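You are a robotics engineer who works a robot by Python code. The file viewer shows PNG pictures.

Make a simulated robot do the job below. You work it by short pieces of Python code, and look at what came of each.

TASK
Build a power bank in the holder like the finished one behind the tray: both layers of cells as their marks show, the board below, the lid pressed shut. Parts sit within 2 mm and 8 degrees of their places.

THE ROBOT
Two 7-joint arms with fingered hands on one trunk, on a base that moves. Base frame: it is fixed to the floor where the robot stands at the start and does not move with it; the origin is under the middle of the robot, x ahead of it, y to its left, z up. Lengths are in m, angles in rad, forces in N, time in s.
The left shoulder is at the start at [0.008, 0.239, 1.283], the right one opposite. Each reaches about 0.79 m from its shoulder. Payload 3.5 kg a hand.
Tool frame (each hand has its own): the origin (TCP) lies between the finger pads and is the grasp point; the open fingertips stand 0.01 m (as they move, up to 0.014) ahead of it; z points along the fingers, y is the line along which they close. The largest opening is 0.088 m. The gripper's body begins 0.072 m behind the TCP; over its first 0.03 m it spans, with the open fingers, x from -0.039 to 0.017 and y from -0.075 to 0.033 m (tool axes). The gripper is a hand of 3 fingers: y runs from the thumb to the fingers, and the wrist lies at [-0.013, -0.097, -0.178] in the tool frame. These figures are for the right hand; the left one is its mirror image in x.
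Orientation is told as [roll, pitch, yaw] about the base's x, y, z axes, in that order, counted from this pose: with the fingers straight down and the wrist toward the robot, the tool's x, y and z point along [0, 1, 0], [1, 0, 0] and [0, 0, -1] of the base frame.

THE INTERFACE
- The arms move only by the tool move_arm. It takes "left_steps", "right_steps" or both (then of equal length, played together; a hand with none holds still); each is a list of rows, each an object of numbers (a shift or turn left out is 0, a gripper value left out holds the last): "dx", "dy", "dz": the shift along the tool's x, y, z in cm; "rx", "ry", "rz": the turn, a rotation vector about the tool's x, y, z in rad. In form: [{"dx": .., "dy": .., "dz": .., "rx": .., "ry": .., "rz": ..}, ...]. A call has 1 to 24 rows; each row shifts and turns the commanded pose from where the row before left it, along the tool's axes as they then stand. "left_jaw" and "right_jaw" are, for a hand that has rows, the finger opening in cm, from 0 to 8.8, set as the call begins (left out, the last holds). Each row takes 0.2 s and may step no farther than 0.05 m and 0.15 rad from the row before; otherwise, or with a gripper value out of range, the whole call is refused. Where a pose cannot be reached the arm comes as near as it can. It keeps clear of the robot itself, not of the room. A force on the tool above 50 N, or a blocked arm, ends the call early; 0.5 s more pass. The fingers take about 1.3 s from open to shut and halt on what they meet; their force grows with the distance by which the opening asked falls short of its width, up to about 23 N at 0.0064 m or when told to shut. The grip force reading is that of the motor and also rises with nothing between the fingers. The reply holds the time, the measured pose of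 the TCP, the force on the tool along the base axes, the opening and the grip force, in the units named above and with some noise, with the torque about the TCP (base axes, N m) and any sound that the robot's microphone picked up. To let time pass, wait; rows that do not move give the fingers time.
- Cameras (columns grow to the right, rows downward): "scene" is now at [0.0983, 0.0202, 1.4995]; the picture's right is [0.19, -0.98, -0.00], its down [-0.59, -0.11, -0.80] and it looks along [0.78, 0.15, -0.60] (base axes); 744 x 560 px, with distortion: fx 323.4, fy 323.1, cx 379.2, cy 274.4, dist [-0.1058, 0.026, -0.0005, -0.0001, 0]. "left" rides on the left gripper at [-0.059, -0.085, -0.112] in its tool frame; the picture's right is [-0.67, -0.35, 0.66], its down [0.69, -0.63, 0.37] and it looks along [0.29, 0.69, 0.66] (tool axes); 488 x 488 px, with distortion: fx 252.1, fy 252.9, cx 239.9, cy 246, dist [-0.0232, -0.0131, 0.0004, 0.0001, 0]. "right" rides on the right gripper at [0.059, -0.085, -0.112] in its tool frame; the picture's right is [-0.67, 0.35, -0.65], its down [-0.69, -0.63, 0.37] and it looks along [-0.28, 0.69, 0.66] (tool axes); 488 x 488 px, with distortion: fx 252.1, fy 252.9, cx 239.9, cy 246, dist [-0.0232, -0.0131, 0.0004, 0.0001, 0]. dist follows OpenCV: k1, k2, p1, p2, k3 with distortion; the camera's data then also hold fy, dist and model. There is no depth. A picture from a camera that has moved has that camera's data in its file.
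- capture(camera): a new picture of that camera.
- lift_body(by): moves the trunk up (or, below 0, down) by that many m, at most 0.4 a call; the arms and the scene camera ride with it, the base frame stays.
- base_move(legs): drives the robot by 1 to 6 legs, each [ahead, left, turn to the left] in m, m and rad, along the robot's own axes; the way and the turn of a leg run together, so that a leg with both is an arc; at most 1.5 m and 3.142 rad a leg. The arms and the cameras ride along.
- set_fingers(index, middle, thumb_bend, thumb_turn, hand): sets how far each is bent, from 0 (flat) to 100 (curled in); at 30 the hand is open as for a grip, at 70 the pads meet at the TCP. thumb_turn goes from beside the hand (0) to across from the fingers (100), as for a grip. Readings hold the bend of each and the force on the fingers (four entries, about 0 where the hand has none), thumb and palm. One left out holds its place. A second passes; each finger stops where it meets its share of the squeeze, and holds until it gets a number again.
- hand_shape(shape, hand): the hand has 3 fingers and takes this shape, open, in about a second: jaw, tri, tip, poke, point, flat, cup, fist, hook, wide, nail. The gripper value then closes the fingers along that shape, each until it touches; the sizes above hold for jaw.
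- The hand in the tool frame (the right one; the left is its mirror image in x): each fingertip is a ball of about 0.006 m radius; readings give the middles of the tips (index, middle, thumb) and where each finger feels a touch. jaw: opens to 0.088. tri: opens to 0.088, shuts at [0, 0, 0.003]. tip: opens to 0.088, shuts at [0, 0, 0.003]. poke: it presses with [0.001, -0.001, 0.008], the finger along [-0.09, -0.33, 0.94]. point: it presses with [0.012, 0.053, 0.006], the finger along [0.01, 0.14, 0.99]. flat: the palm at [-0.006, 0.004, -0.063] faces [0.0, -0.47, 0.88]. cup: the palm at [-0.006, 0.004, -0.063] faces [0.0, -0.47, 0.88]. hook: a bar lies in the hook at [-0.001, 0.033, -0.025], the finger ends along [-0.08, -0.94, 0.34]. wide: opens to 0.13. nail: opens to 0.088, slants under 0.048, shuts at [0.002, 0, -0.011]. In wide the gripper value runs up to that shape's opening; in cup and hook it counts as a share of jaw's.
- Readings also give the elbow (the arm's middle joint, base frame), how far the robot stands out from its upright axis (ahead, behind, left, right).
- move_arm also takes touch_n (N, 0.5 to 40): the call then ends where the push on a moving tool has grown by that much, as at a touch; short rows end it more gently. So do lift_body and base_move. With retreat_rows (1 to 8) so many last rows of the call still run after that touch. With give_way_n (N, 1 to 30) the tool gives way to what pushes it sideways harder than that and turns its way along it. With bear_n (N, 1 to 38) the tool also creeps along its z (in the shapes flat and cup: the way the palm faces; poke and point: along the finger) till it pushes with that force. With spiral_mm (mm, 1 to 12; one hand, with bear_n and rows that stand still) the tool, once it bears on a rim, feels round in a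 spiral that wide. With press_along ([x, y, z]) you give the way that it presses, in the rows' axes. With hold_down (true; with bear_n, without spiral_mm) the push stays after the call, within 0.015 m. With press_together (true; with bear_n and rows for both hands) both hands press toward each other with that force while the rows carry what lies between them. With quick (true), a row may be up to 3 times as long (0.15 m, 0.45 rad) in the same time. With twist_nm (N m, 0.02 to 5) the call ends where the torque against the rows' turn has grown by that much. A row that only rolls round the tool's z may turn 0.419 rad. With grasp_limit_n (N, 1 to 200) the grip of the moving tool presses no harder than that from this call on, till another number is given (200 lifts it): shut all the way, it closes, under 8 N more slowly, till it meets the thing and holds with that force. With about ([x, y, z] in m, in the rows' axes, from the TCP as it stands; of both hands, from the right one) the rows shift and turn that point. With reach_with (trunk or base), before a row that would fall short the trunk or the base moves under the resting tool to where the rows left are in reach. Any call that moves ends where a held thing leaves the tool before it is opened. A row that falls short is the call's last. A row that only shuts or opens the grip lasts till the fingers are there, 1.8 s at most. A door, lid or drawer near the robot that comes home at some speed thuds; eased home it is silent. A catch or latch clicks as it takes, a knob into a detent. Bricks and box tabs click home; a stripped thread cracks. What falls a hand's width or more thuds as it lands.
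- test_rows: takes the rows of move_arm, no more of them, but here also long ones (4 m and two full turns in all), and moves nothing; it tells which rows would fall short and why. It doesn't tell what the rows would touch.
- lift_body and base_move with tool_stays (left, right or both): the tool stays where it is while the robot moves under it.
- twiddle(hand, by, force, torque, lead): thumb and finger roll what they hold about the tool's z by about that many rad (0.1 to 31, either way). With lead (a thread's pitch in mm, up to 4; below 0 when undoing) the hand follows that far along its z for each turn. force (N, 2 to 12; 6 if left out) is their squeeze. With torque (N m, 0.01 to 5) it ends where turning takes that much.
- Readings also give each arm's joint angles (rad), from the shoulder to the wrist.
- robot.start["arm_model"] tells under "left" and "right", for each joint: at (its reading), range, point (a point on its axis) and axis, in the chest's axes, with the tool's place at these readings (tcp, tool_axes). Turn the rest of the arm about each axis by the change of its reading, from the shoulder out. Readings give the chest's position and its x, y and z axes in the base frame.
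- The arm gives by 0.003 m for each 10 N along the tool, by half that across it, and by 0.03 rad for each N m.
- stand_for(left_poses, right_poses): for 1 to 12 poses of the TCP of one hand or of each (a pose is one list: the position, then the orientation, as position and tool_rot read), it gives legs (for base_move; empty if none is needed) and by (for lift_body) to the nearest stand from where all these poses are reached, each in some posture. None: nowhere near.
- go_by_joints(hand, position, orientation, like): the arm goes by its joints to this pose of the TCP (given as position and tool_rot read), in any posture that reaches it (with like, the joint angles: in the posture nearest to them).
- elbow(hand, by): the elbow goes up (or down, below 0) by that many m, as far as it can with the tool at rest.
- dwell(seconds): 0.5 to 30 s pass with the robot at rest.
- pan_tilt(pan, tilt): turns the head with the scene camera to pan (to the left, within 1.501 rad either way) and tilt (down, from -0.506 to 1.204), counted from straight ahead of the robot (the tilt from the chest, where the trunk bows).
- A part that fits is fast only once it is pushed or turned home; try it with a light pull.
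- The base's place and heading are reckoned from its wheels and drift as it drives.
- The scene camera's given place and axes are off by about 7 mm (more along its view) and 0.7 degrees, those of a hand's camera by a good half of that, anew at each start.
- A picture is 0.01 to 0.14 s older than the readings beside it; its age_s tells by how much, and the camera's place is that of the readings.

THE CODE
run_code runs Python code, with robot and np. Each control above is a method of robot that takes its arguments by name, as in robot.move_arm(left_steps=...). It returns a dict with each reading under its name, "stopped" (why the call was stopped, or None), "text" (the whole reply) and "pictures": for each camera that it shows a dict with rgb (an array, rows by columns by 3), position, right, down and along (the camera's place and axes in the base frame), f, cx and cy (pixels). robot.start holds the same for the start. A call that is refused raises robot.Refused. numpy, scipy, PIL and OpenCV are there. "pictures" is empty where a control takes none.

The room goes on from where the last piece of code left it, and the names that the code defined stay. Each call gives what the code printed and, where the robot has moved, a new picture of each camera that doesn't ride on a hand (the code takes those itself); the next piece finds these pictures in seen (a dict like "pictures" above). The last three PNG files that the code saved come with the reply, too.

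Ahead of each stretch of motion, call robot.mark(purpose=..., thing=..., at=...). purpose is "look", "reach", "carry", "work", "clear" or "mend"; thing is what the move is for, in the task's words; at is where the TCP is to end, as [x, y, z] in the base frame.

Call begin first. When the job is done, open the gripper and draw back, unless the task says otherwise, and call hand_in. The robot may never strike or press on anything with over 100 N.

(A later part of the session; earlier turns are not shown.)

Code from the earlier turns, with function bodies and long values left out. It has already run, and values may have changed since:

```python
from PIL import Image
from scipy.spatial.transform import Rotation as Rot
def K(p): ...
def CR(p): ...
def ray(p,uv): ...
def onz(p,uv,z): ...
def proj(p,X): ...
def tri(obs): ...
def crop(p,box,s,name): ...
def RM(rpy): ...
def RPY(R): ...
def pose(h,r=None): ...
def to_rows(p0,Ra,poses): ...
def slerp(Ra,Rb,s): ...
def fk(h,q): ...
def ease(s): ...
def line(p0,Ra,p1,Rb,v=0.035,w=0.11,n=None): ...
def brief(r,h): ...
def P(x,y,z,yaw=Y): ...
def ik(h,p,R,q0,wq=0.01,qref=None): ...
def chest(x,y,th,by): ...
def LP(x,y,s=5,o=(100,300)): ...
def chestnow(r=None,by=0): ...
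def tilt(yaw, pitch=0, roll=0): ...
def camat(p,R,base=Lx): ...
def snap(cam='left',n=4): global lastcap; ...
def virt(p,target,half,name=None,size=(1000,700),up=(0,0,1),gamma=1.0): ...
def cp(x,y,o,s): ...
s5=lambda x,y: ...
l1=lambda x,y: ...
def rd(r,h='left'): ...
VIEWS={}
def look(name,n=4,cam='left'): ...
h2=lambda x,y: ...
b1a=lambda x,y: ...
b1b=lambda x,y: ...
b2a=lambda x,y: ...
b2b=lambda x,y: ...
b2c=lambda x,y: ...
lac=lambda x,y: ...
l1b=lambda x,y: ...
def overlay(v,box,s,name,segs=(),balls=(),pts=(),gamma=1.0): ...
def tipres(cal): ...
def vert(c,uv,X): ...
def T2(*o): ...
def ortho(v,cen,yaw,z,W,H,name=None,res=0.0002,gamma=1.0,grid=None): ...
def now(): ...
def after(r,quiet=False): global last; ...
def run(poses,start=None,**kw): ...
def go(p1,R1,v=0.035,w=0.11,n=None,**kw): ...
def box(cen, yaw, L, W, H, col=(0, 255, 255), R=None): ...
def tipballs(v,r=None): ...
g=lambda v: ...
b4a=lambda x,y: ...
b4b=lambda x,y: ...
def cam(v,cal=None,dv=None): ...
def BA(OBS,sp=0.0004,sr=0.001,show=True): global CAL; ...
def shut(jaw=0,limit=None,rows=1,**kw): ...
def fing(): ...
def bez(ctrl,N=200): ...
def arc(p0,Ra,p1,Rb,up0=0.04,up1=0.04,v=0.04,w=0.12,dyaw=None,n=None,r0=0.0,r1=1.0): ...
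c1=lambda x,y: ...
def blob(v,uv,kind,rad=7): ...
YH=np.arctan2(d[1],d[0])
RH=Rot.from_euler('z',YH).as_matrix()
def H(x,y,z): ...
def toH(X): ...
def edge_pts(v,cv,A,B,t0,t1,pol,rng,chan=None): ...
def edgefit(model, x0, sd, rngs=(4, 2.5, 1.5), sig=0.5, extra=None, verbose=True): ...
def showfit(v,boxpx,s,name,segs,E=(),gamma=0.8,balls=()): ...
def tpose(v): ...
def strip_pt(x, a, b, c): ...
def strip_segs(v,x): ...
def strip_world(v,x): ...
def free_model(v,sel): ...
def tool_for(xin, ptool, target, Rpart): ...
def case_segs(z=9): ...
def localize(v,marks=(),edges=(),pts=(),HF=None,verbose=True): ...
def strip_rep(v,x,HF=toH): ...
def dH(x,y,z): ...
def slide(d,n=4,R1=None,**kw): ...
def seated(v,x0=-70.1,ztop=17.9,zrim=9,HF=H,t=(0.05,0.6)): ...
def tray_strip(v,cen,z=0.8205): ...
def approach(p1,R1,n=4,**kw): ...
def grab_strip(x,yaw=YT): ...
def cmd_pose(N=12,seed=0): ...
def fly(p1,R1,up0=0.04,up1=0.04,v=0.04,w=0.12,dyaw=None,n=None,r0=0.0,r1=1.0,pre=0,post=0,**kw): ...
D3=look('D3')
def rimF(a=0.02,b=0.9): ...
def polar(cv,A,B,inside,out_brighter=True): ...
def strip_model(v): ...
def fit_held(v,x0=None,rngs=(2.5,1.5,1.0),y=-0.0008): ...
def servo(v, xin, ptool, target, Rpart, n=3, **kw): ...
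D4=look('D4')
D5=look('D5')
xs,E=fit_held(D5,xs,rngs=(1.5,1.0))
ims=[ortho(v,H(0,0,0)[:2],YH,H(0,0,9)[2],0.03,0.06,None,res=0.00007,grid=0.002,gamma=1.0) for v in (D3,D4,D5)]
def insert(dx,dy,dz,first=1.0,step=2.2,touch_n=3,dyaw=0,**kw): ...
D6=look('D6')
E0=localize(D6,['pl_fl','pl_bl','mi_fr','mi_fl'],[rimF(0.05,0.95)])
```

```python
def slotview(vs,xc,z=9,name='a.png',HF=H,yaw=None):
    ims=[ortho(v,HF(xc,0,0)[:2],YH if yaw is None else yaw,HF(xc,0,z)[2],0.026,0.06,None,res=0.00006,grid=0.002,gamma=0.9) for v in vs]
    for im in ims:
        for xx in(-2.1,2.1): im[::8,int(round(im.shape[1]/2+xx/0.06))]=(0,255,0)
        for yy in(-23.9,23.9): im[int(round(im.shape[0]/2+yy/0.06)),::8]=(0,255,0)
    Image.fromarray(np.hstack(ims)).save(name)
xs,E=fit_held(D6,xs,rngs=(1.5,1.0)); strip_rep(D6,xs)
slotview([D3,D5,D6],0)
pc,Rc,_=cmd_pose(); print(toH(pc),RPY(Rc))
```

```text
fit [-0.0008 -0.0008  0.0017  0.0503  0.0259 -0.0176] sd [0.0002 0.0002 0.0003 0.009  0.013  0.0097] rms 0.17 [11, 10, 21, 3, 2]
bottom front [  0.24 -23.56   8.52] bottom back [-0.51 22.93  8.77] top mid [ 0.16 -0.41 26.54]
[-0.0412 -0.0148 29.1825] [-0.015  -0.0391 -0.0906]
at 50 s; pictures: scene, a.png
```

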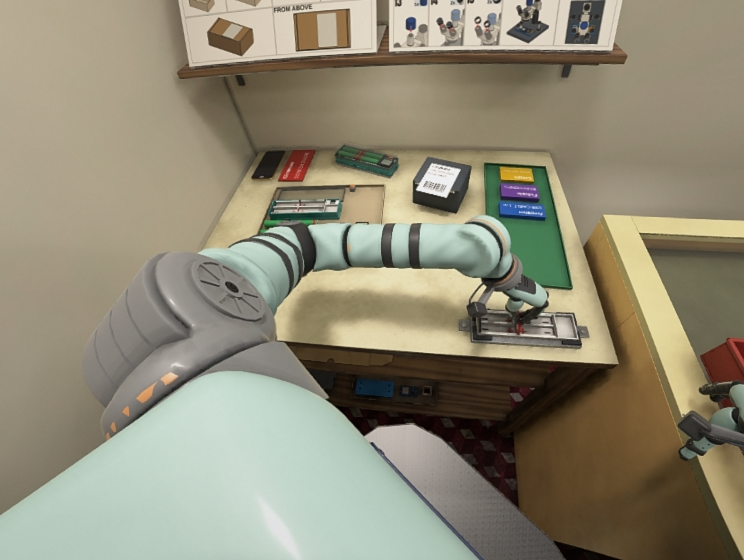

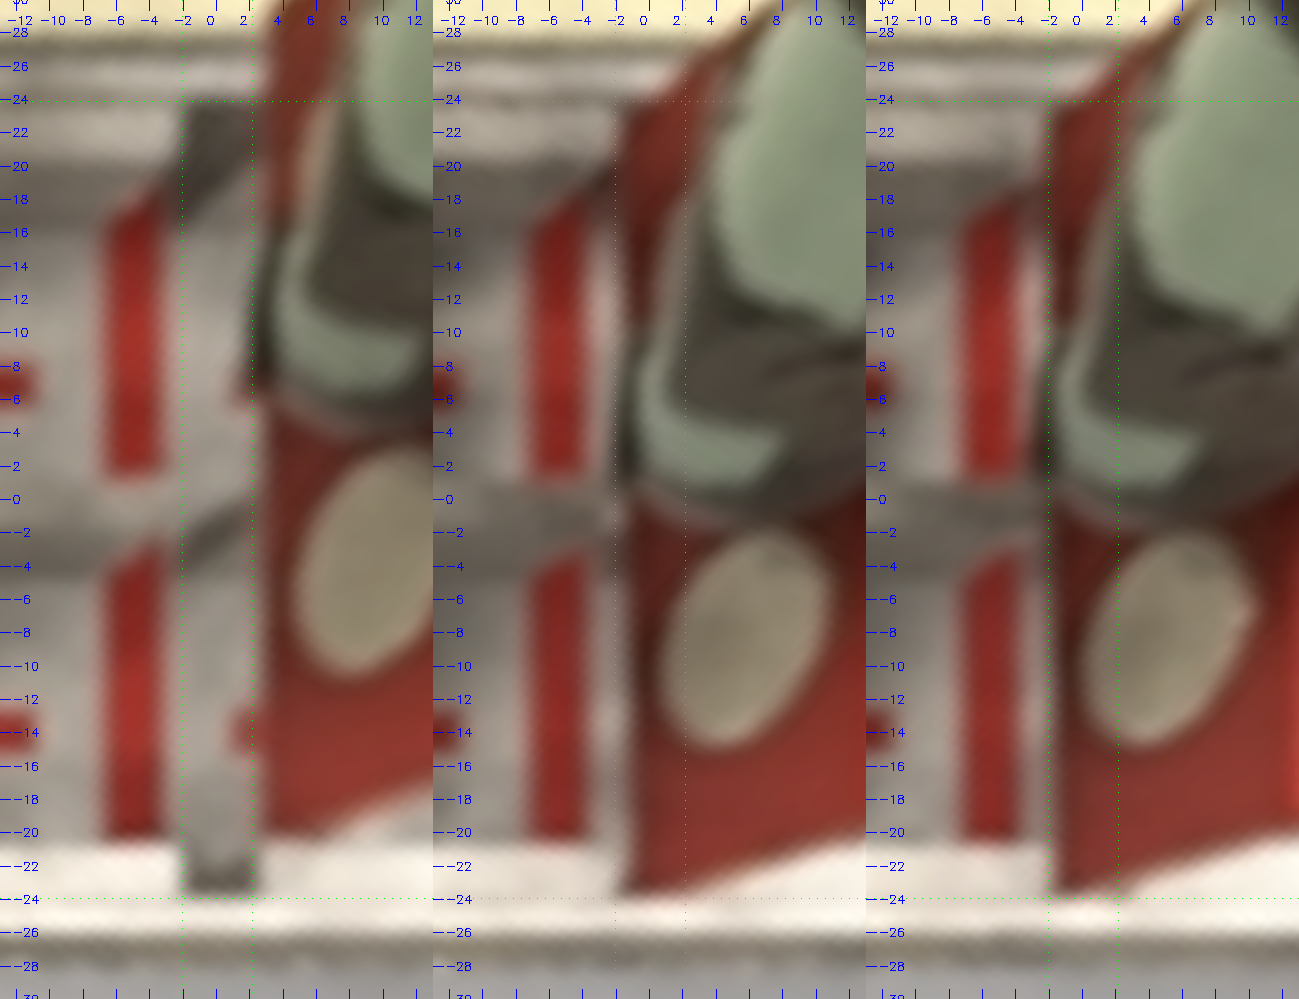

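```python
def nudge(dx,dy,dz,dyaw=0,n=2,**kw):
    p,R=now(); R1=Rot.from_euler('z',dyaw).as_matrix()@R
    p1,_=run([(p+dH(dx,dy,dz)*i/n,slerp(R,R1,i/n)) for i in range(1,n+1)],(p,R),**kw); print('moved',((p1-p)@RH*1000).round(2),'at',toH(p1).round(1))
nudge(0.2,0.7,0.8,-0.012,n=1)
D7=look('D7'); E0=localize(D7,['pl_fl','pl_bl','mi_fr','mi_fl'],[rimF(0.05,0.95)])
xs,E=fit_held(D7,xs,rngs=(1.5,1.0)); strip_rep(D7,xs)
slotview([D6,D7],0)
```

```text
t 51.0 stop: None p [0.3757 0.6434 0.8391] rpy [-0.014  -0.0331 -0.1027] F [-0.2, 0.8, -0.2] M [0.01, 0.01, 0.02] w 0.0002 g 10.1 elb [-0.0132, 0.6852, 0.9981]
   > left_touch: [[-0.0044, 0.0025, 0.0026], [0.0086, 0.0023, 0.0034], [-0.0005, -0.0018, 0.0027]]
moved [-0.43  0.52 -1.12] at [-0.3  0.7 28.3]
dv mm [1.25 0.6  0.2 ] [ 0.0002 -0.0002  0.0025] [[-0.6, 0.1], [0.3, -0.5], [-0.1, 0.2], [-0.2, 0.1]] [141]
fit [-0.0007 -0.0008  0.002   0.0608  0.0287 -0.02  ] sd [0.0002 0.0002 0.0003 0.009  0.0131 0.0098] rms 0.17 [11, 10, 21, 3, 2]
bottom front [ -0.19 -22.37   8.27] bottom back [-0.26 24.13  8.97] top mid [ 0.27  0.61 26.51]
at 51 s; pictures: scene, a.png
```

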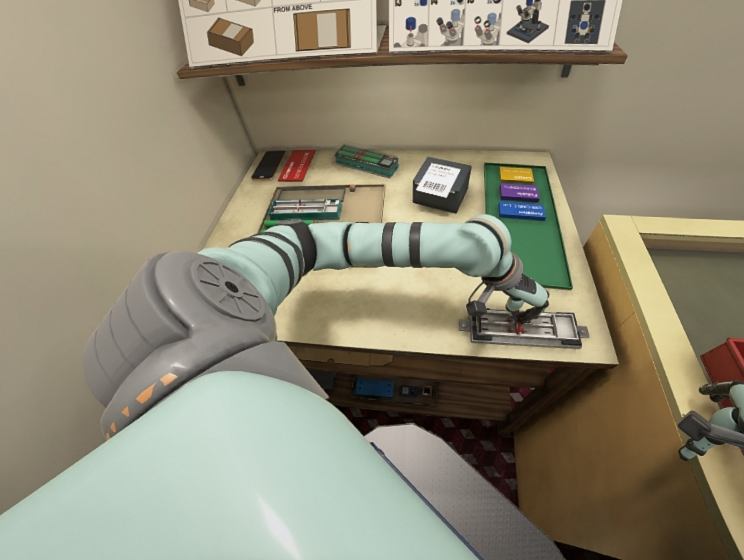

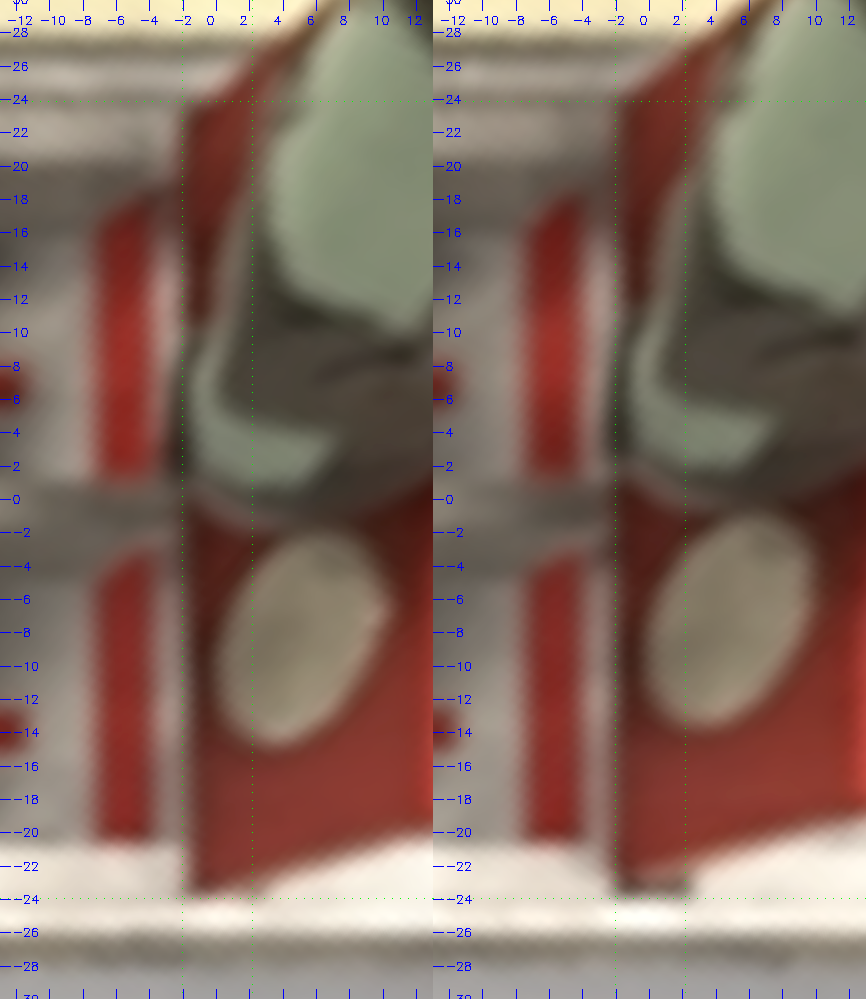

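```python
insert(0.1,-0.55,11.5,first=0.5); fing()
D8=look('D8'); E0=localize(D8,['pl_fl','pl_bl','mi_fr','mi_fl'],[rimF(0.05,0.95)]); strip_rep(D8,xs)
slotview([D7,D8],0)
```

```text
t 52.2 stop: stopped in row 4 (left hand): the force on the tool changed by as much as was asked; the commanded pose now lies on the row's line, as far along as the tool got p [0.3759 0.6425 0.8396] rpy [-0.0133 -0.0344 -0.1031] F [0.9, -0.3, 0.0] M [-0.03, -0.01, -0.02] w 0.0002 g 10.3 elb [-0.0141, 0.6857, 0.9968]
   > left_touch: [[-0.0052, 0.0014, 0.0031], [0.0094, 0.0023, 0.0016], [-0.0005, -0.0019, 0.0035]]
   > stopped in row 4 (left hand): the force on the tool changed by as much as was asked; the commanded pose now lies on the row's line, as far along as the tool got
moved [ 0.25 -0.85  0.47] at [-0.  -0.1 28.8]
tips [[-0.0044, 0.006, 0.0039], [0.0088, 0.006, 0.0031], [-0.0014, -0.0062, 0.002]] ff [7.1, 2.8, 0.0, 0.0, 10.1, 0.1] q [0.632, 0.799, -0.745, 1.941, 1.246, -1.19, 0.384]
dv mm [ 0.55  1.   -1.07] [ 0.0003 -0.      0.0019] [[-0.4, 0.4], [0.3, -0.1], [-0.1, 0.2], [-0.2, 0.0]] [140]
bottom front [ -0.65 -22.8    7.45] bottom back [-0.67 23.69  8.18] top mid [-0.18  0.16 25.71]
at 52 s; pictures: scene, a.png
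```

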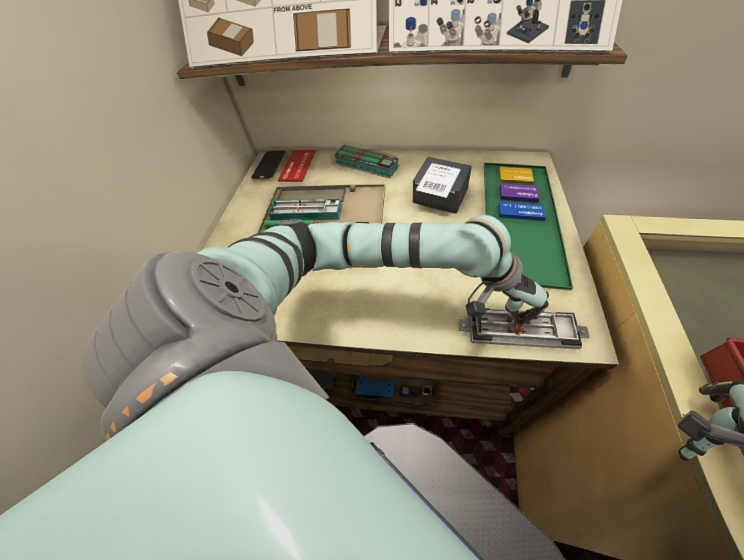

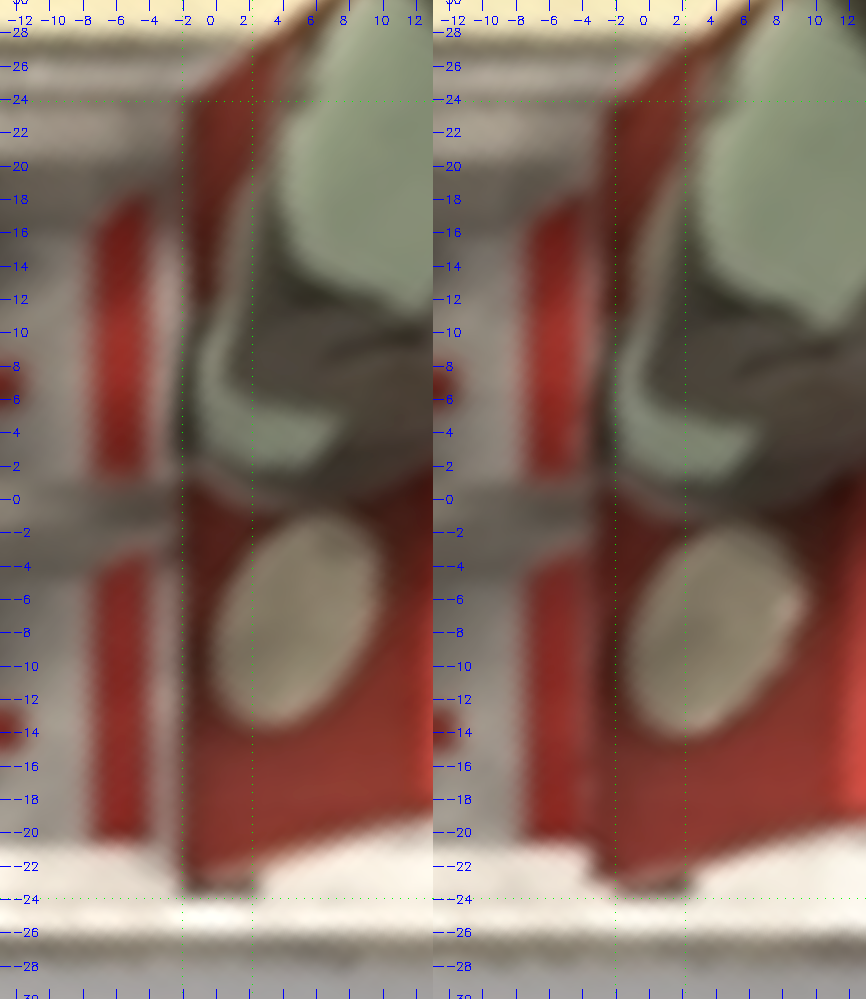

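```python
def bear(ds,force=2,still=4,**kw):
    p,R=now(); ps=[(p+dH(*d),R) for d in ds]; ps+=[ps[-1] if ps else (p,R)]*still
    p1,R1=run(ps,(p,R),bear_n=force,**kw); print('moved',((p1-p)@RH*1000).round(2),'at',toH(p1).round(1))
bear([(0.3*i,-0.04*i,0) for i in range(1,6)],2,still=4); fing()
D9=look('D9'); E0=localize(D9,['pl_fl','pl_bl','mi_fr','mi_fl'],[rimF(0.05,0.95)]); strip_rep(D9,xs)
slotview([D8,D9],0)
```

```text
t 54.2 stop: None p [0.3776 0.6435 0.8393] rpy [-0.0126 -0.0337 -0.1027] F [-0.7, -0.4, 1.9] M [-0.01, 0.0, 0.01] w 0.0002 g 10.4 elb [-0.0101, 0.6862, 0.9973]
   > left_mean force: [-0.49, 0.04, 2.12]
   > left_touch: [[-0.0043, 0.0019, 0.0033], [0.008, 0.0017, 0.0025], [-0.0014, -0.0024, 0.003]]
moved [ 1.61  1.16 -0.33] at [ 1.6  1.  28.5]
tips [[-0.0044, 0.006, 0.0039], [0.0088, 0.006, 0.0031], [-0.0014, -0.0062, 0.002]] ff [7.0, 3.0, 0.0, 0.0, 10.7, 0.1] q [0.637, 0.792, -0.747, 1.932, 1.244, -1.19, 0.384]
dv mm [ 1.16 -0.2  -1.05] [0.0002 0.0001 0.0017] [[-0.5, 0.0], [0.3, -0.8], [-0.0, 0.3], [-0.1, 0.1]] [143]
bottom front [  1.57 -22.84   7.13] bottom back [ 1.54 23.66  7.88] top mid [ 2.04  0.12 25.4 ]
at 54 s; pictures: scene, a.png
```

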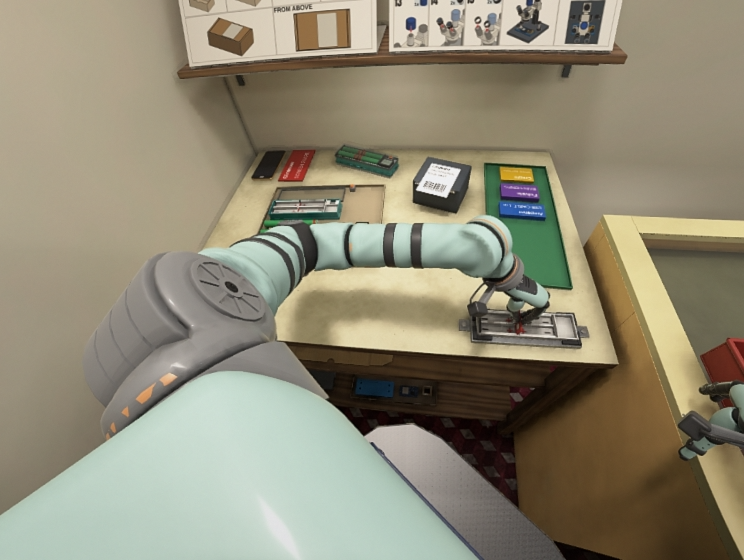

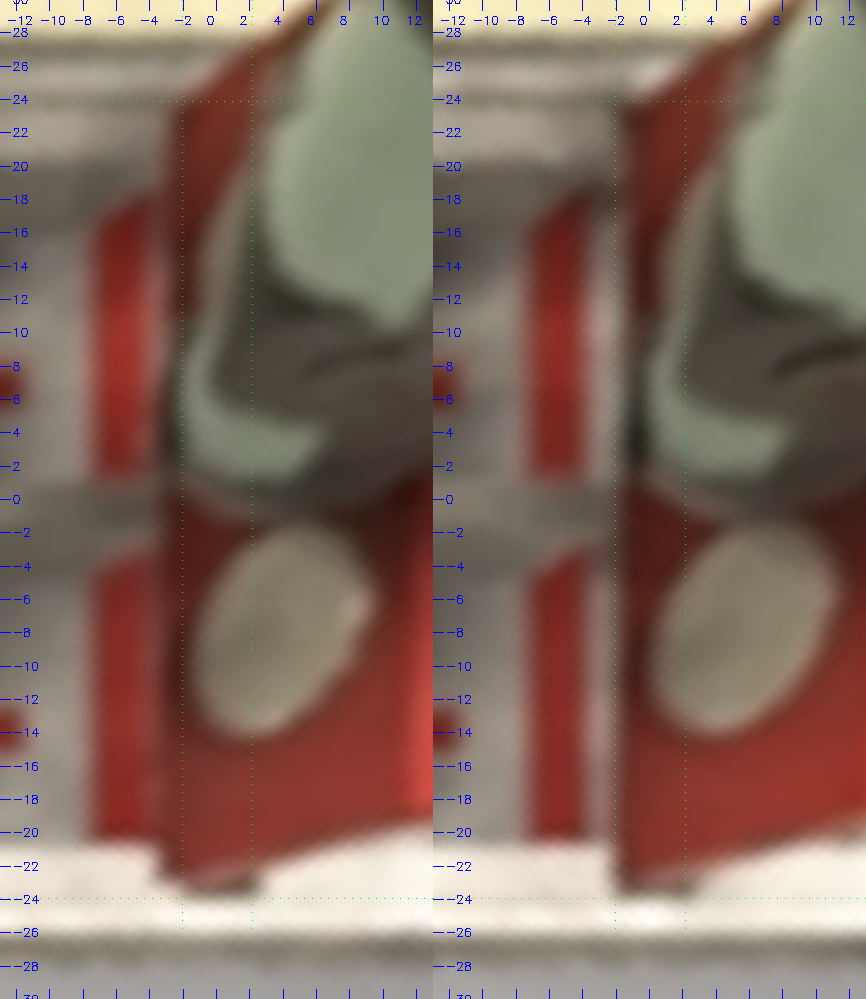

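```python
bear([(-0.08*i,-0.3*i,0) for i in range(1,5)],2,still=5); fing()
D10=look('D10'); E0=localize(D10,['pl_fl','pl_bl','mi_fr','mi_fl'],[rimF(0.05,0.95)]); strip_rep(D10,xs)
slotview([D9,D10],0)
```

```text
t 56.2 stop: None p [0.3764 0.6412 0.8385] rpy [-0.0121 -0.0334 -0.1021] F [0.6, 1.3, 1.5] M [0.0, 0.02, -0.03] w 0.0002 g 10.0 elb [-0.0114, 0.6826, 0.9977]
   > left_mean force: [0.29, 0.87, 1.65]
   > left_touch: [[-0.0048, 0.0014, 0.0034], [0.0089, 0.0013, 0.0017], [0.0002, -0.0021, 0.0028]]
moved [-0.96 -2.37 -0.79] at [ 0.6 -1.4 27.7]
tips [[-0.0044, 0.006, 0.0039], [0.0088, 0.006, 0.0031], [-0.0002, -0.0063, 0.0023]] ff [7.2, 3.2, 0.0, 0.0, 10.3, 0.1] q [0.634, 0.796, -0.747, 1.941, 1.241, -1.192, 0.387]
dv mm [1.21 1.3  0.07] [ 0.0002  0.0004 -0.0009] [[-0.4, -0.0], [0.4, -0.8], [-0.0, 0.2], [-0.2, 0.2]] [142]
bottom front [  0.6  -23.7    7.45] bottom back [ 0.67 22.8   8.22] top mid [ 1.13 -0.75 25.73]
at 56 s; pictures: scene, a.png
```

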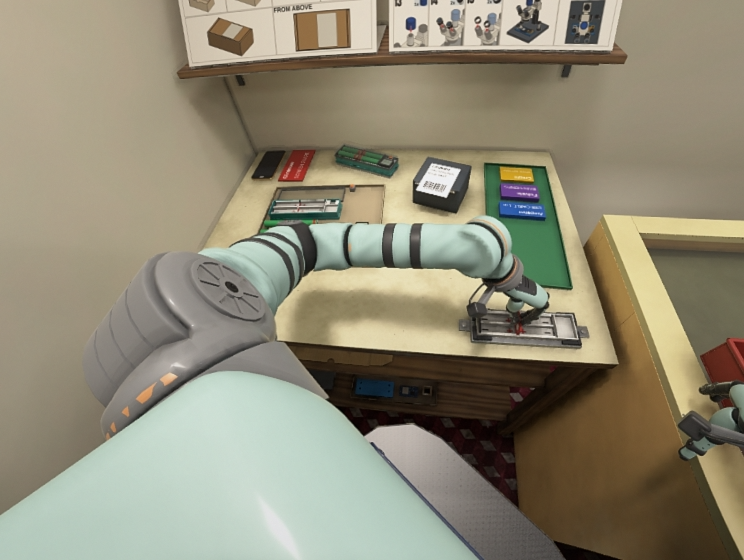

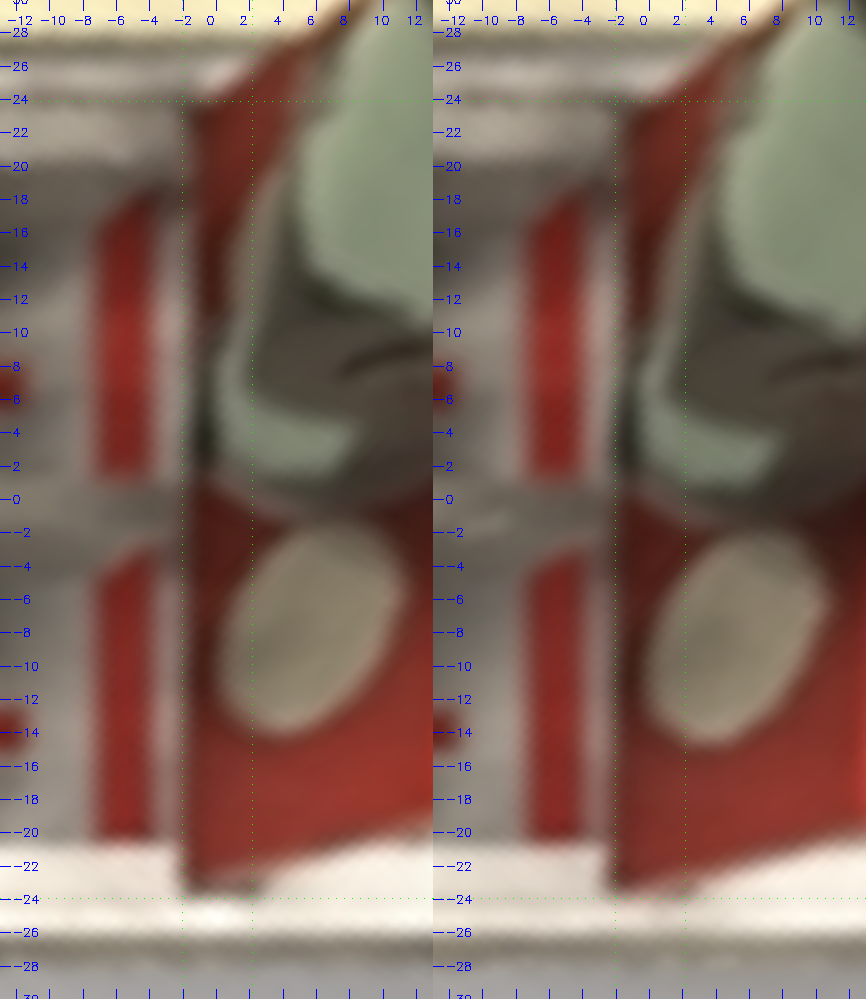

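```python
def bear(ds,force=2,still=4,**kw):
    p,R=now(); ps=[(p+dH(*d[:3]),Rot.from_euler('z',d[3] if len(d)>3 else 0).as_matrix()@R) for d in ds]; ps+=[ps[-1] if ps else (p,R)]*still
    p1,R1=run(ps,(p,R),bear_n=force,**kw); print('moved',((p1-p)@RH*1000).round(2),'at',toH(p1).round(1))
bear([(-0.1*i,0.05*i,0,0.004*i) for i in range(1,6)],3,still=5); fing()
D11=look('D11'); E0=localize(D11,['pl_fl','pl_bl','mi_fr','mi_fl'],[rimF(0.05,0.95)]); strip_rep(D11,xs)
slotview([D10,D11],0)
```

```text
t 58.5 stop: None p [0.3776 0.641  0.8396] rpy [-0.0142 -0.0345 -0.0854] F [0.3, 0.7, 2.8] M [0.01, -0.01, -0.04] w 0.0002 g 9.6 elb [-0.0099, 0.6846, 0.9969]
   > left_mean force: [0.36, 0.6, 2.86]
   > left_touch: [[-0.0052, 0.0021, 0.0026], [0.0094, 0.0018, 0.0017], [-0.0013, -0.0021, 0.0026]]
moved [ 1.19 -0.16  1.08] at [ 1.8 -1.5 28.8]
tips [[-0.0044, 0.006, 0.0039], [0.0088, 0.006, 0.0031], [-0.0013, -0.006, 0.0014]] ff [6.7, 2.9, 0.0, 0.0, 9.8, 0.0] q [0.632, 0.792, -0.747, 1.944, 1.225, -1.197, 0.412]
dv mm [ 0.27  1.53 -1.22] [ 0.0003  0.0006 -0.0012] [[-0.4, 0.1], [0.2, -0.7], [-0.0, 0.2], [-0.3, 0.1]] [143]
bottom front [  1.26 -23.69   7.28] bottom back [ 0.57 22.8   7.96] top mid [ 1.4  -0.7  25.51]
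at 59 s; pictures: scene, a.png
```

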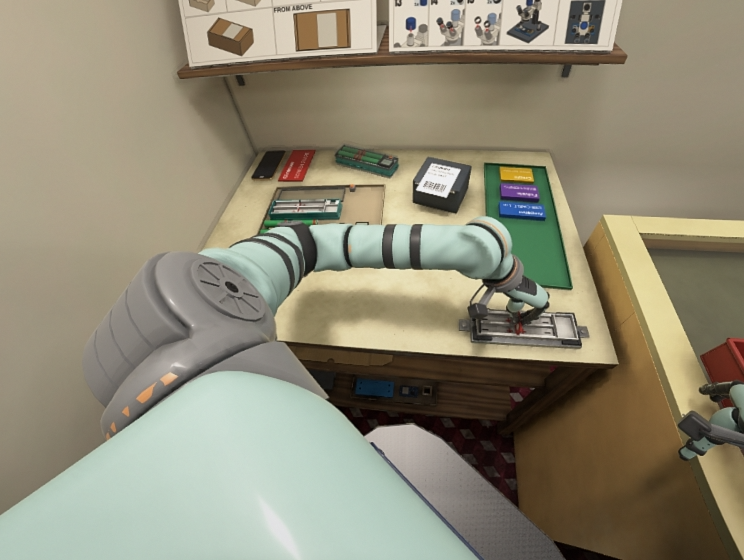

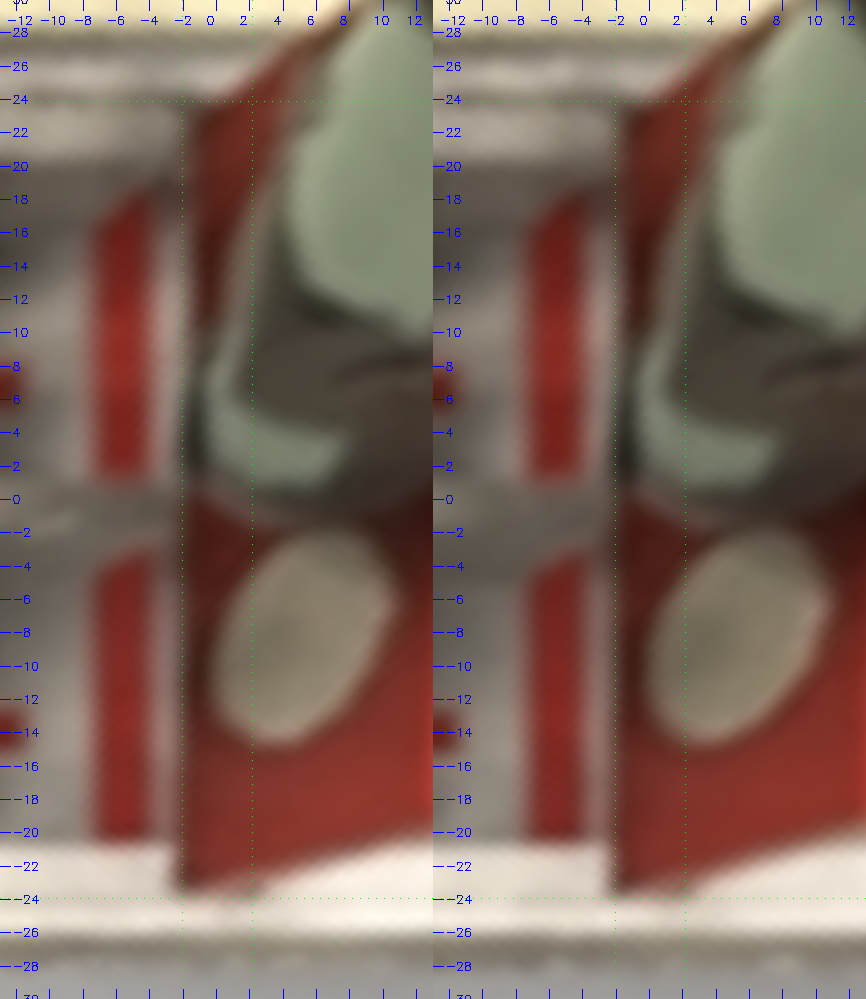

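```python
bear([(0.3,0.1,0,0.003),(0.6,0.2,0,0.006),(0.8,0.2,0,0.008),(0.4,0.2,0,0.008),(0,0.2,0,0.008),(-0.4,0.2,0,0.006),(-0.8,0.2,0,0.004),(-1.1,0.2,0,0.002),(-0.7,0.2,0,0.002)],1.5,still=5); fing()
D12=look('D12'); E0=localize(D12,['pl_fl','pl_bl','mi_fr','mi_fl'],[rimF(0.05,0.95)]); strip_rep(D12,xs)
slotview([D11,D12],0)
```

```text
t 61.5 stop: None p [0.3761 0.6421 0.8381] rpy [-0.0148 -0.0326 -0.0774] F [0.4, -0.6, 1.7] M [0.0, -0.02, -0.01] w 0.0002 g 10.5 elb [-0.0101, 0.686, 0.9952]
   > left_mean force: [0.32, -0.42, 1.73]
   > left_touch: [[-0.0042, 0.0009, 0.0041], [0.0094, 0.0024, 0.0027], [0.0003, -0.0012, 0.0033]]
moved [-1.61  0.98 -1.41] at [ 0.2 -0.5 27.3]
tips [[-0.0044, 0.006, 0.0039], [0.0088, 0.006, 0.0031], [0.0002, -0.0063, 0.0017]] ff [7.1, 2.8, 0.0, 0.1, 9.5, 0.0] q [0.628, 0.794, -0.745, 1.95, 1.222, -1.199, 0.424]
dv mm [1.17 0.67 0.75] [ 0.0002  0.0002 -0.0004] [[-0.3, 0.0], [0.3, -0.8], [-0.1, 0.1], [-0.2, 0.2]] [142]
bottom front [  0.72 -23.58   7.85] bottom back [-0.38 22.9   8.5 ] top mid [ 0.69 -0.58 26.06]
at 62 s; pictures: scene, a.png
```

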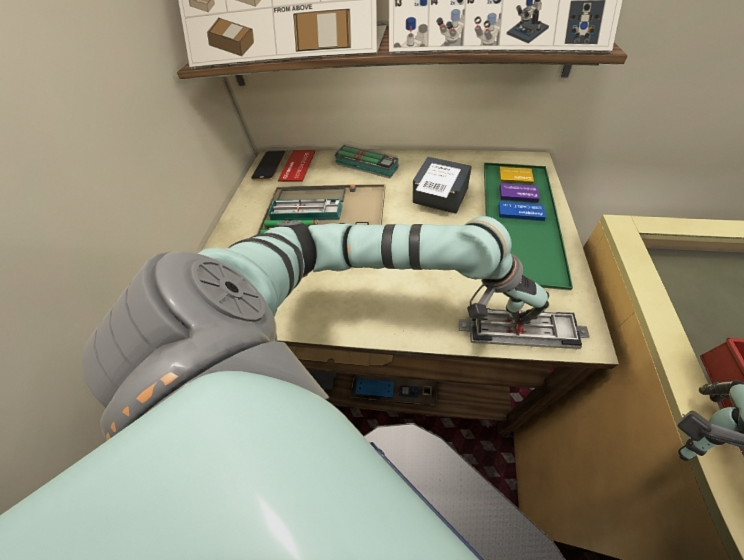

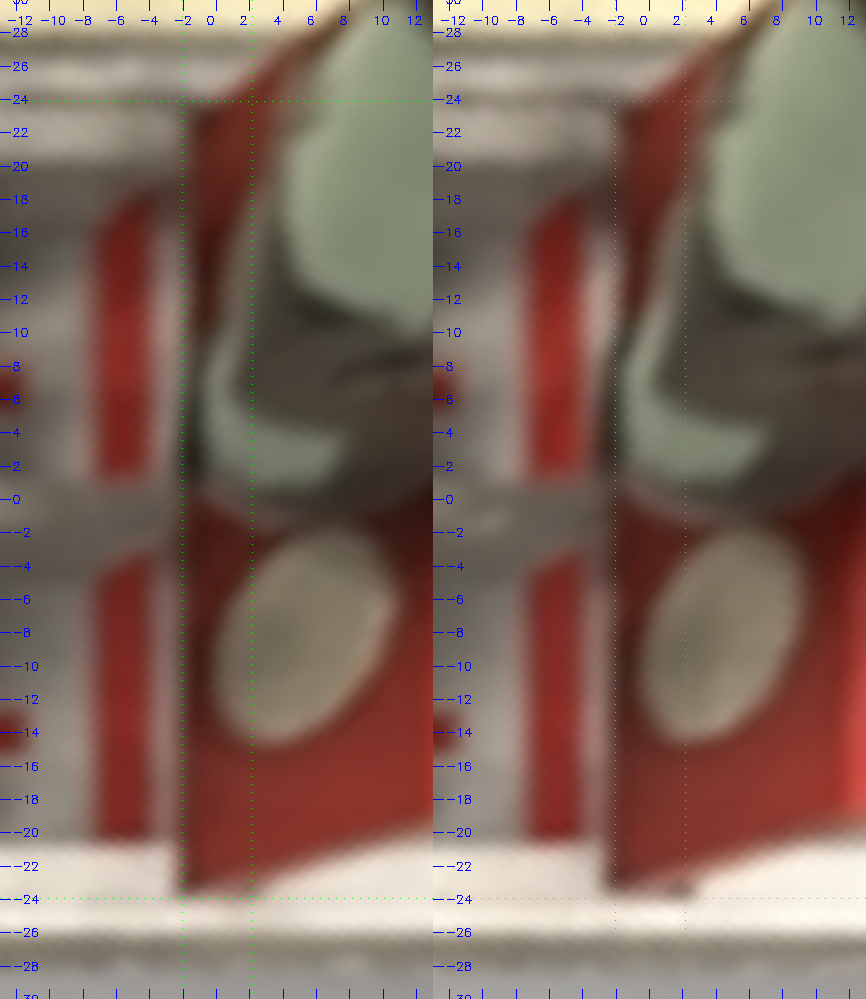

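```python
bear([(0.4,0.1,0),(0.8,0.1,0),(1.1,0.1,0),(1.4,0.1,0),(1.7,0.1,0),(2.0,0.1,0)],1.2,still=4); fing()
D13=look('D13'); E0=localize(D13,['pl_fl','pl_bl','mi_fr','mi_fl'],[rimF(0.05,0.95)]); strip_rep(D13,xs)
slotview([D12,D13],0)
```

```text
t 63.8 stop: None p [0.378  0.6424 0.8399] rpy [-0.0144 -0.0342 -0.0765] F [-0.7, 0.0, 1.1] M [0.0, 0.04, 0.0] w 0.0002 g 10.6 elb [-0.0103, 0.6835, 0.9959]
   > left_mean force: [-0.43, 0.06, 1.52]
   > left_touch: [[-0.0035, 0.001, 0.0036], [0.0097, 0.0017, 0.0021], [0.0008, -0.0023, 0.0027]]
moved [1.91 0.46 1.77] at [ 2.1 -0.1 29.1]
tips [[-0.0044, 0.006, 0.0039], [0.0088, 0.006, 0.0031], [0.0002, -0.0063, 0.0017]] ff [6.8, 2.7, 0.1, 0.0, 10.4, 0.1] q [0.634, 0.791, -0.747, 1.944, 1.22, -1.201, 0.424]
dv mm [ 0.72  0.31 -1.2 ] [ 0.0002  0.0007 -0.0015] [[-0.5, -0.0], [0.4, -0.9], [0.0, 0.3], [-0.3, 0.2]] [144]
bottom front [  2.2  -23.47   7.66] bottom back [ 1.1  23.01  8.33] top mid [ 2.15 -0.47 25.89]
at 64 s; pictures: scene, a.png
```

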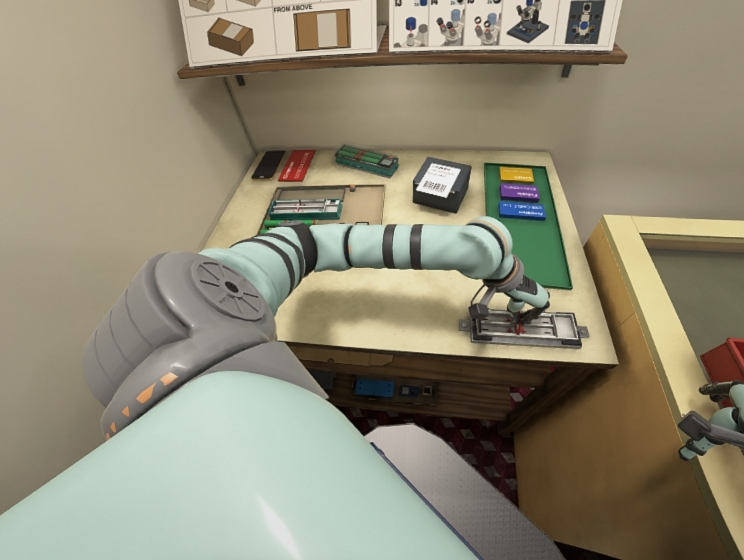

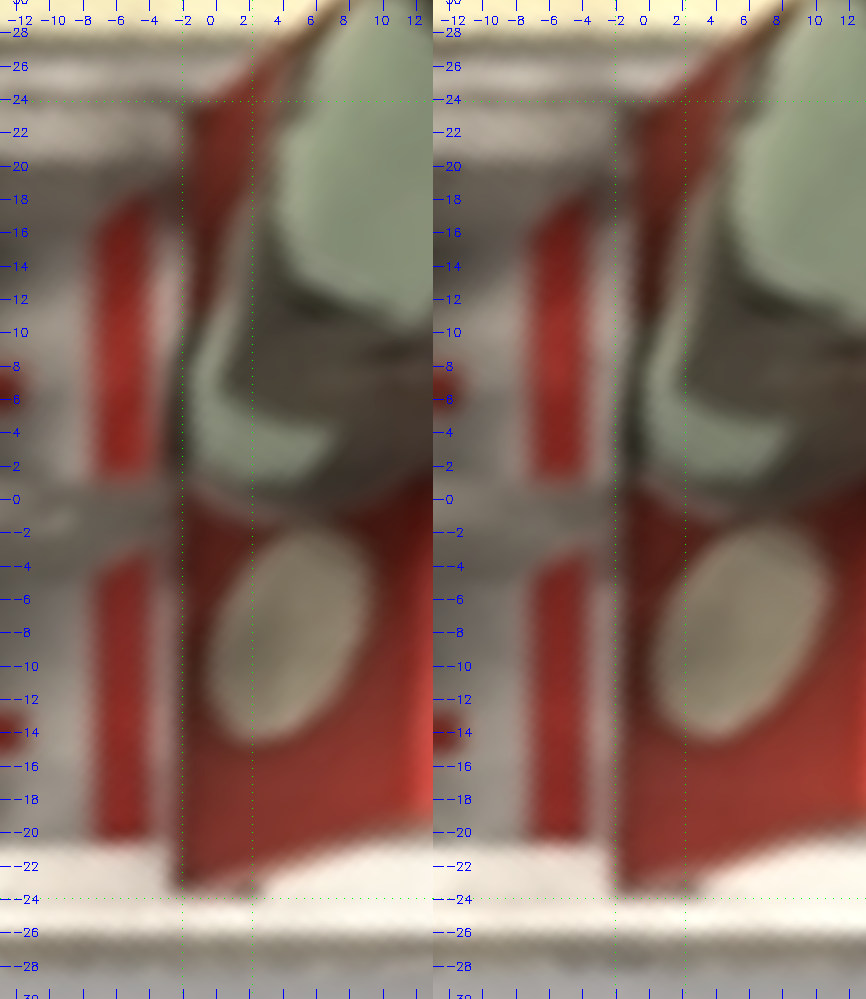

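```python
for n in ['D5','D6','D7','D8','D9','D10','D11','D12','D13']:
    v=VIEWS[n]; x,E=edgefit(strip_model(v),[-0.0007,-0.0012,0.0015,0.06,0.02,-0.02],[0.0015,0.0001,0.0012,0.1,0.04,0.06],rngs=(2,1.5,1.0),verbose=False); print(n,x); strip_rep(v,x)
D13b=look('D13b',16); D13b['dv']=D13['dv']
a=overlay(D13b,(275,255,315,295),14,None,gamma=1.2);b=overlay(D13b,(230,295,270,335),14,None,gamma=0.8)
c=overlay(D3,(283,257,323,297),14,None,gamma=1.2);d=overlay(D3,(238,297,278,337),14,None,gamma=0.8)
Image.fromarray(np.vstack([np.hstack([a,b]),np.hstack([c,d])])).save('a.png')
S7=look('S7',10,'scene'); crop(S7,(490,295,550,345),16,'b.png')
```

```text
D5 [-0.001  -0.0012  0.0012  0.0703  0.0288 -0.0118]
bottom front [  0.24 -23.83   9.24] bottom back [-0.62 22.66  9.59] top mid [ 0.44 -0.71 27.3 ]
D6 [-0.0009 -0.0012  0.0012  0.0441  0.0208 -0.0142]
bottom front [ -0.16 -23.76   9.12] bottom back [-0.75 22.74  9.12] top mid [-0.28 -0.51 27.02]
D7 [-0.0008 -0.0012  0.0015  0.0555  0.0234 -0.0163]
bottom front [ -0.61 -22.57   8.88] bottom back [-0.5  23.93  9.32] top mid [-0.16  0.51 27.  ]
D8 [-0.0009 -0.0012  0.0013  0.0704  0.027  -0.0179]
bottom front [ -1.31 -22.98   8.21] bottom back [-1.22 23.51  8.86] top mid [-0.63  0.01 26.42]
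D9 [-0.0008 -0.0012  0.001   0.1183  0.0269 -0.0117]
bottom front [ -0.11 -22.9    8.19] bottom back [ 0.29 23.59  8.87] top mid [ 1.6   0.07 26.36]
D10 [-0.0006 -0.0012  0.0011  0.087   0.0239 -0.0088]
bottom front [ -0.57 -23.67   8.5 ] bottom back [ 0.03 22.82  9.06] top mid [ 0.69 -0.65 26.65]
D11 [-0.0006 -0.0012  0.001   0.0998  0.026   0.0021]
bottom front [ -0.4  -23.62   8.35] bottom back [-0.04 22.87  8.91] top mid [ 0.96 -0.6  26.49]
D12 [-0.0006 -0.0012  0.0019  0.0567  0.0383  0.0022]
bottom front [ -0.13 -23.36   7.73] bottom back [-0.21 23.13  8.83] top mid [ 0.27 -0.54 26.17]
D13 [-0.0004 -0.0012  0.0018  0.1012  0.0336  0.0177]
bottom front [  0.17 -23.07   7.75] bottom back [ 0.86 23.42  8.64] top mid [ 1.73 -0.18 26.05]
at 64 s; pictures: a.png, b.png
```

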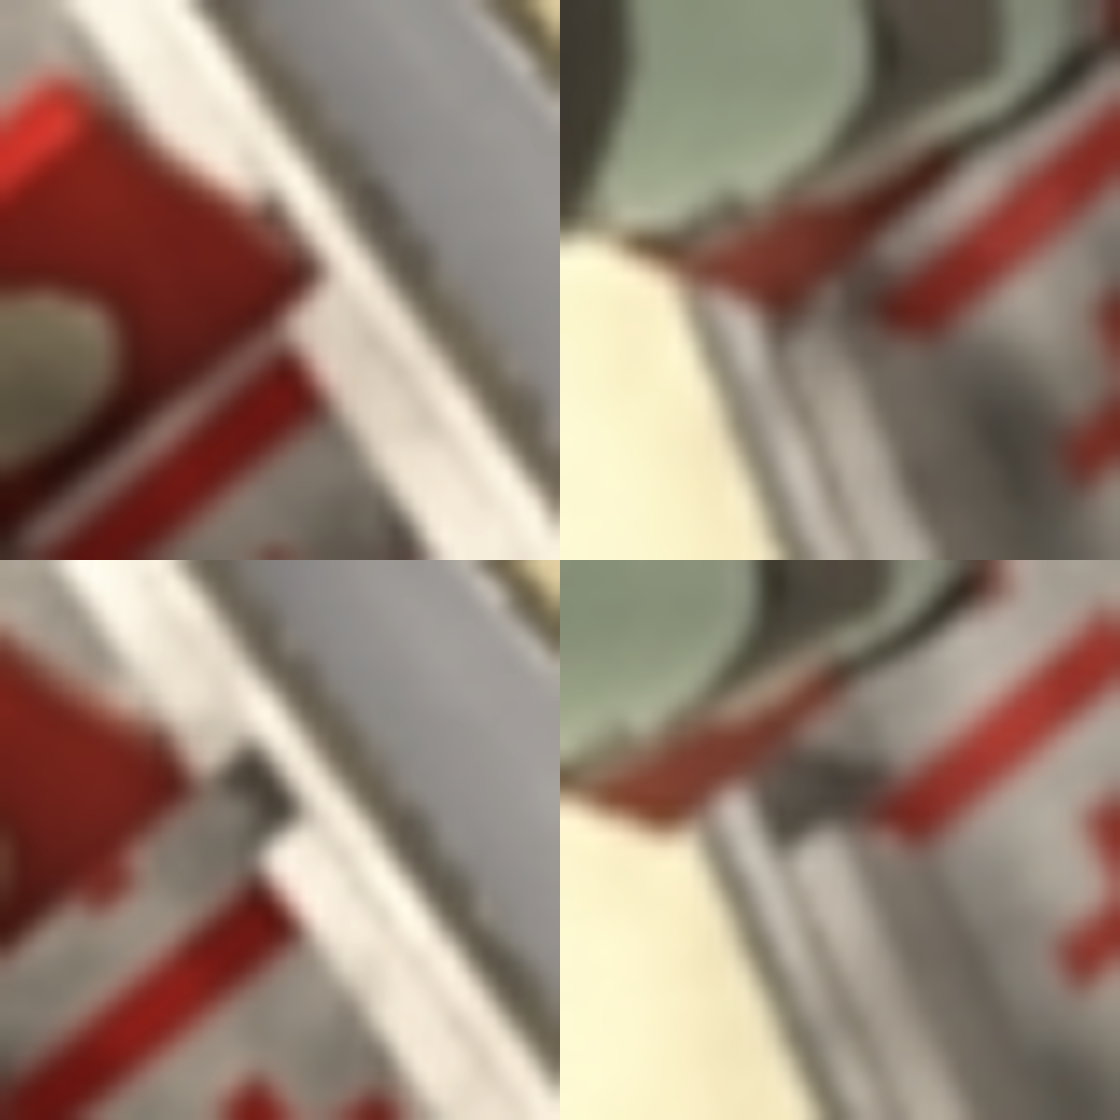

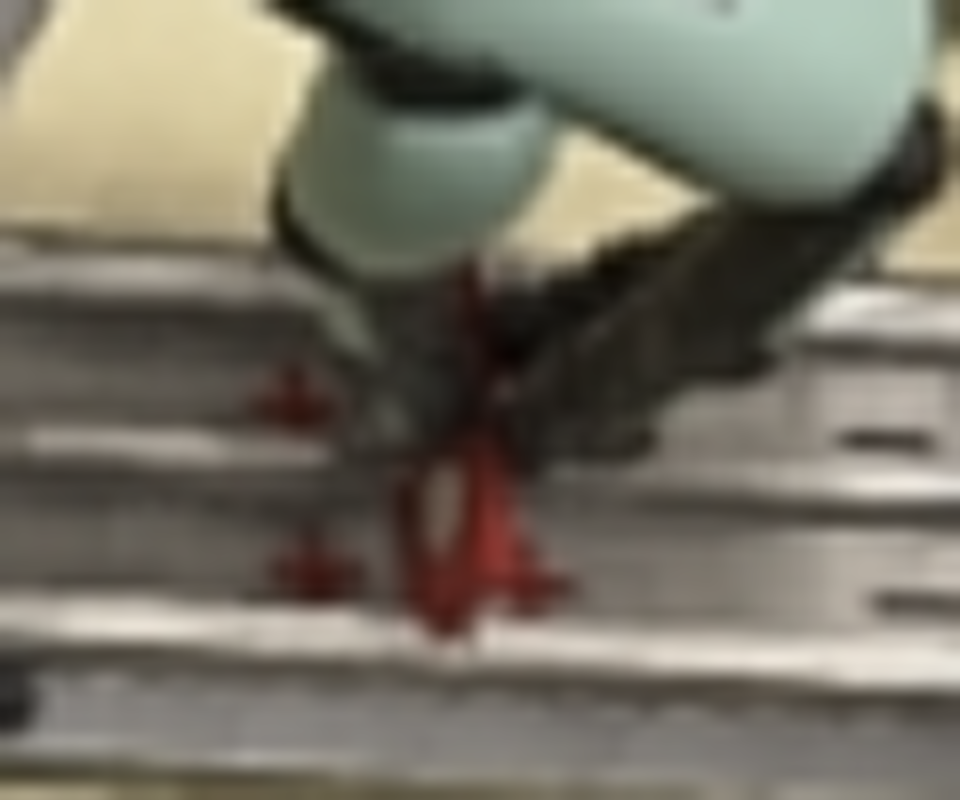

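```python
bear([(-0.3,-0.3,0),(-0.6,-0.6,0),(-0.9,-0.9,0),(-1.2,-1.1,0),(-1.5,-1.2,0),(-1.8,-1.2,0)],2,still=6); fing()
D14=look('D14'); E0=localize(D14,['pl_fl','pl_bl','mi_fr','mi_fl'],[rimF(0.05,0.95)]); strip_rep(D14,xs)
slotview([D13,D14],0)
```

```text
t 66.3 stop: None p [0.3756 0.6423 0.8384] rpy [-0.0143 -0.0305 -0.0779] F [0.4, 1.8, 1.9] M [-0.01, 0.0, 0.02] w 0.0002 g 10.2 elb [-0.0137, 0.6821, 0.998]
   > left_mean force: [1.08, 2.02, 1.92]
   > left_touch: [[-0.0042, 0.0011, 0.0037], [0.0083, 0.0021, 0.0031], [0.0001, -0.0023, 0.0031]]
moved [-2.43 -0.28 -1.53] at [-0.3 -0.3 27.6]
tips [[-0.0044, 0.006, 0.0039], [0.0088, 0.006, 0.0031], [0.0002, -0.0063, 0.0017]] ff [7.5, 3.0, 0.0, 0.0, 9.8, 0.0] q [0.628, 0.794, -0.745, 1.95, 1.218, -1.199, 0.426]
dv mm [1.44 0.04 0.95] [-0.0001 -0.0001  0.0005] [[-0.3, -0.2], [0.4, -1.4], [-0.0, 0.1], [0.0, 0.3]] [142]
bottom front [  0.45 -24.03   8.29] bottom back [-0.68 22.45  8.96] top mid [ 0.43 -1.03 26.51]
at 66 s; pictures: scene, a.png
```

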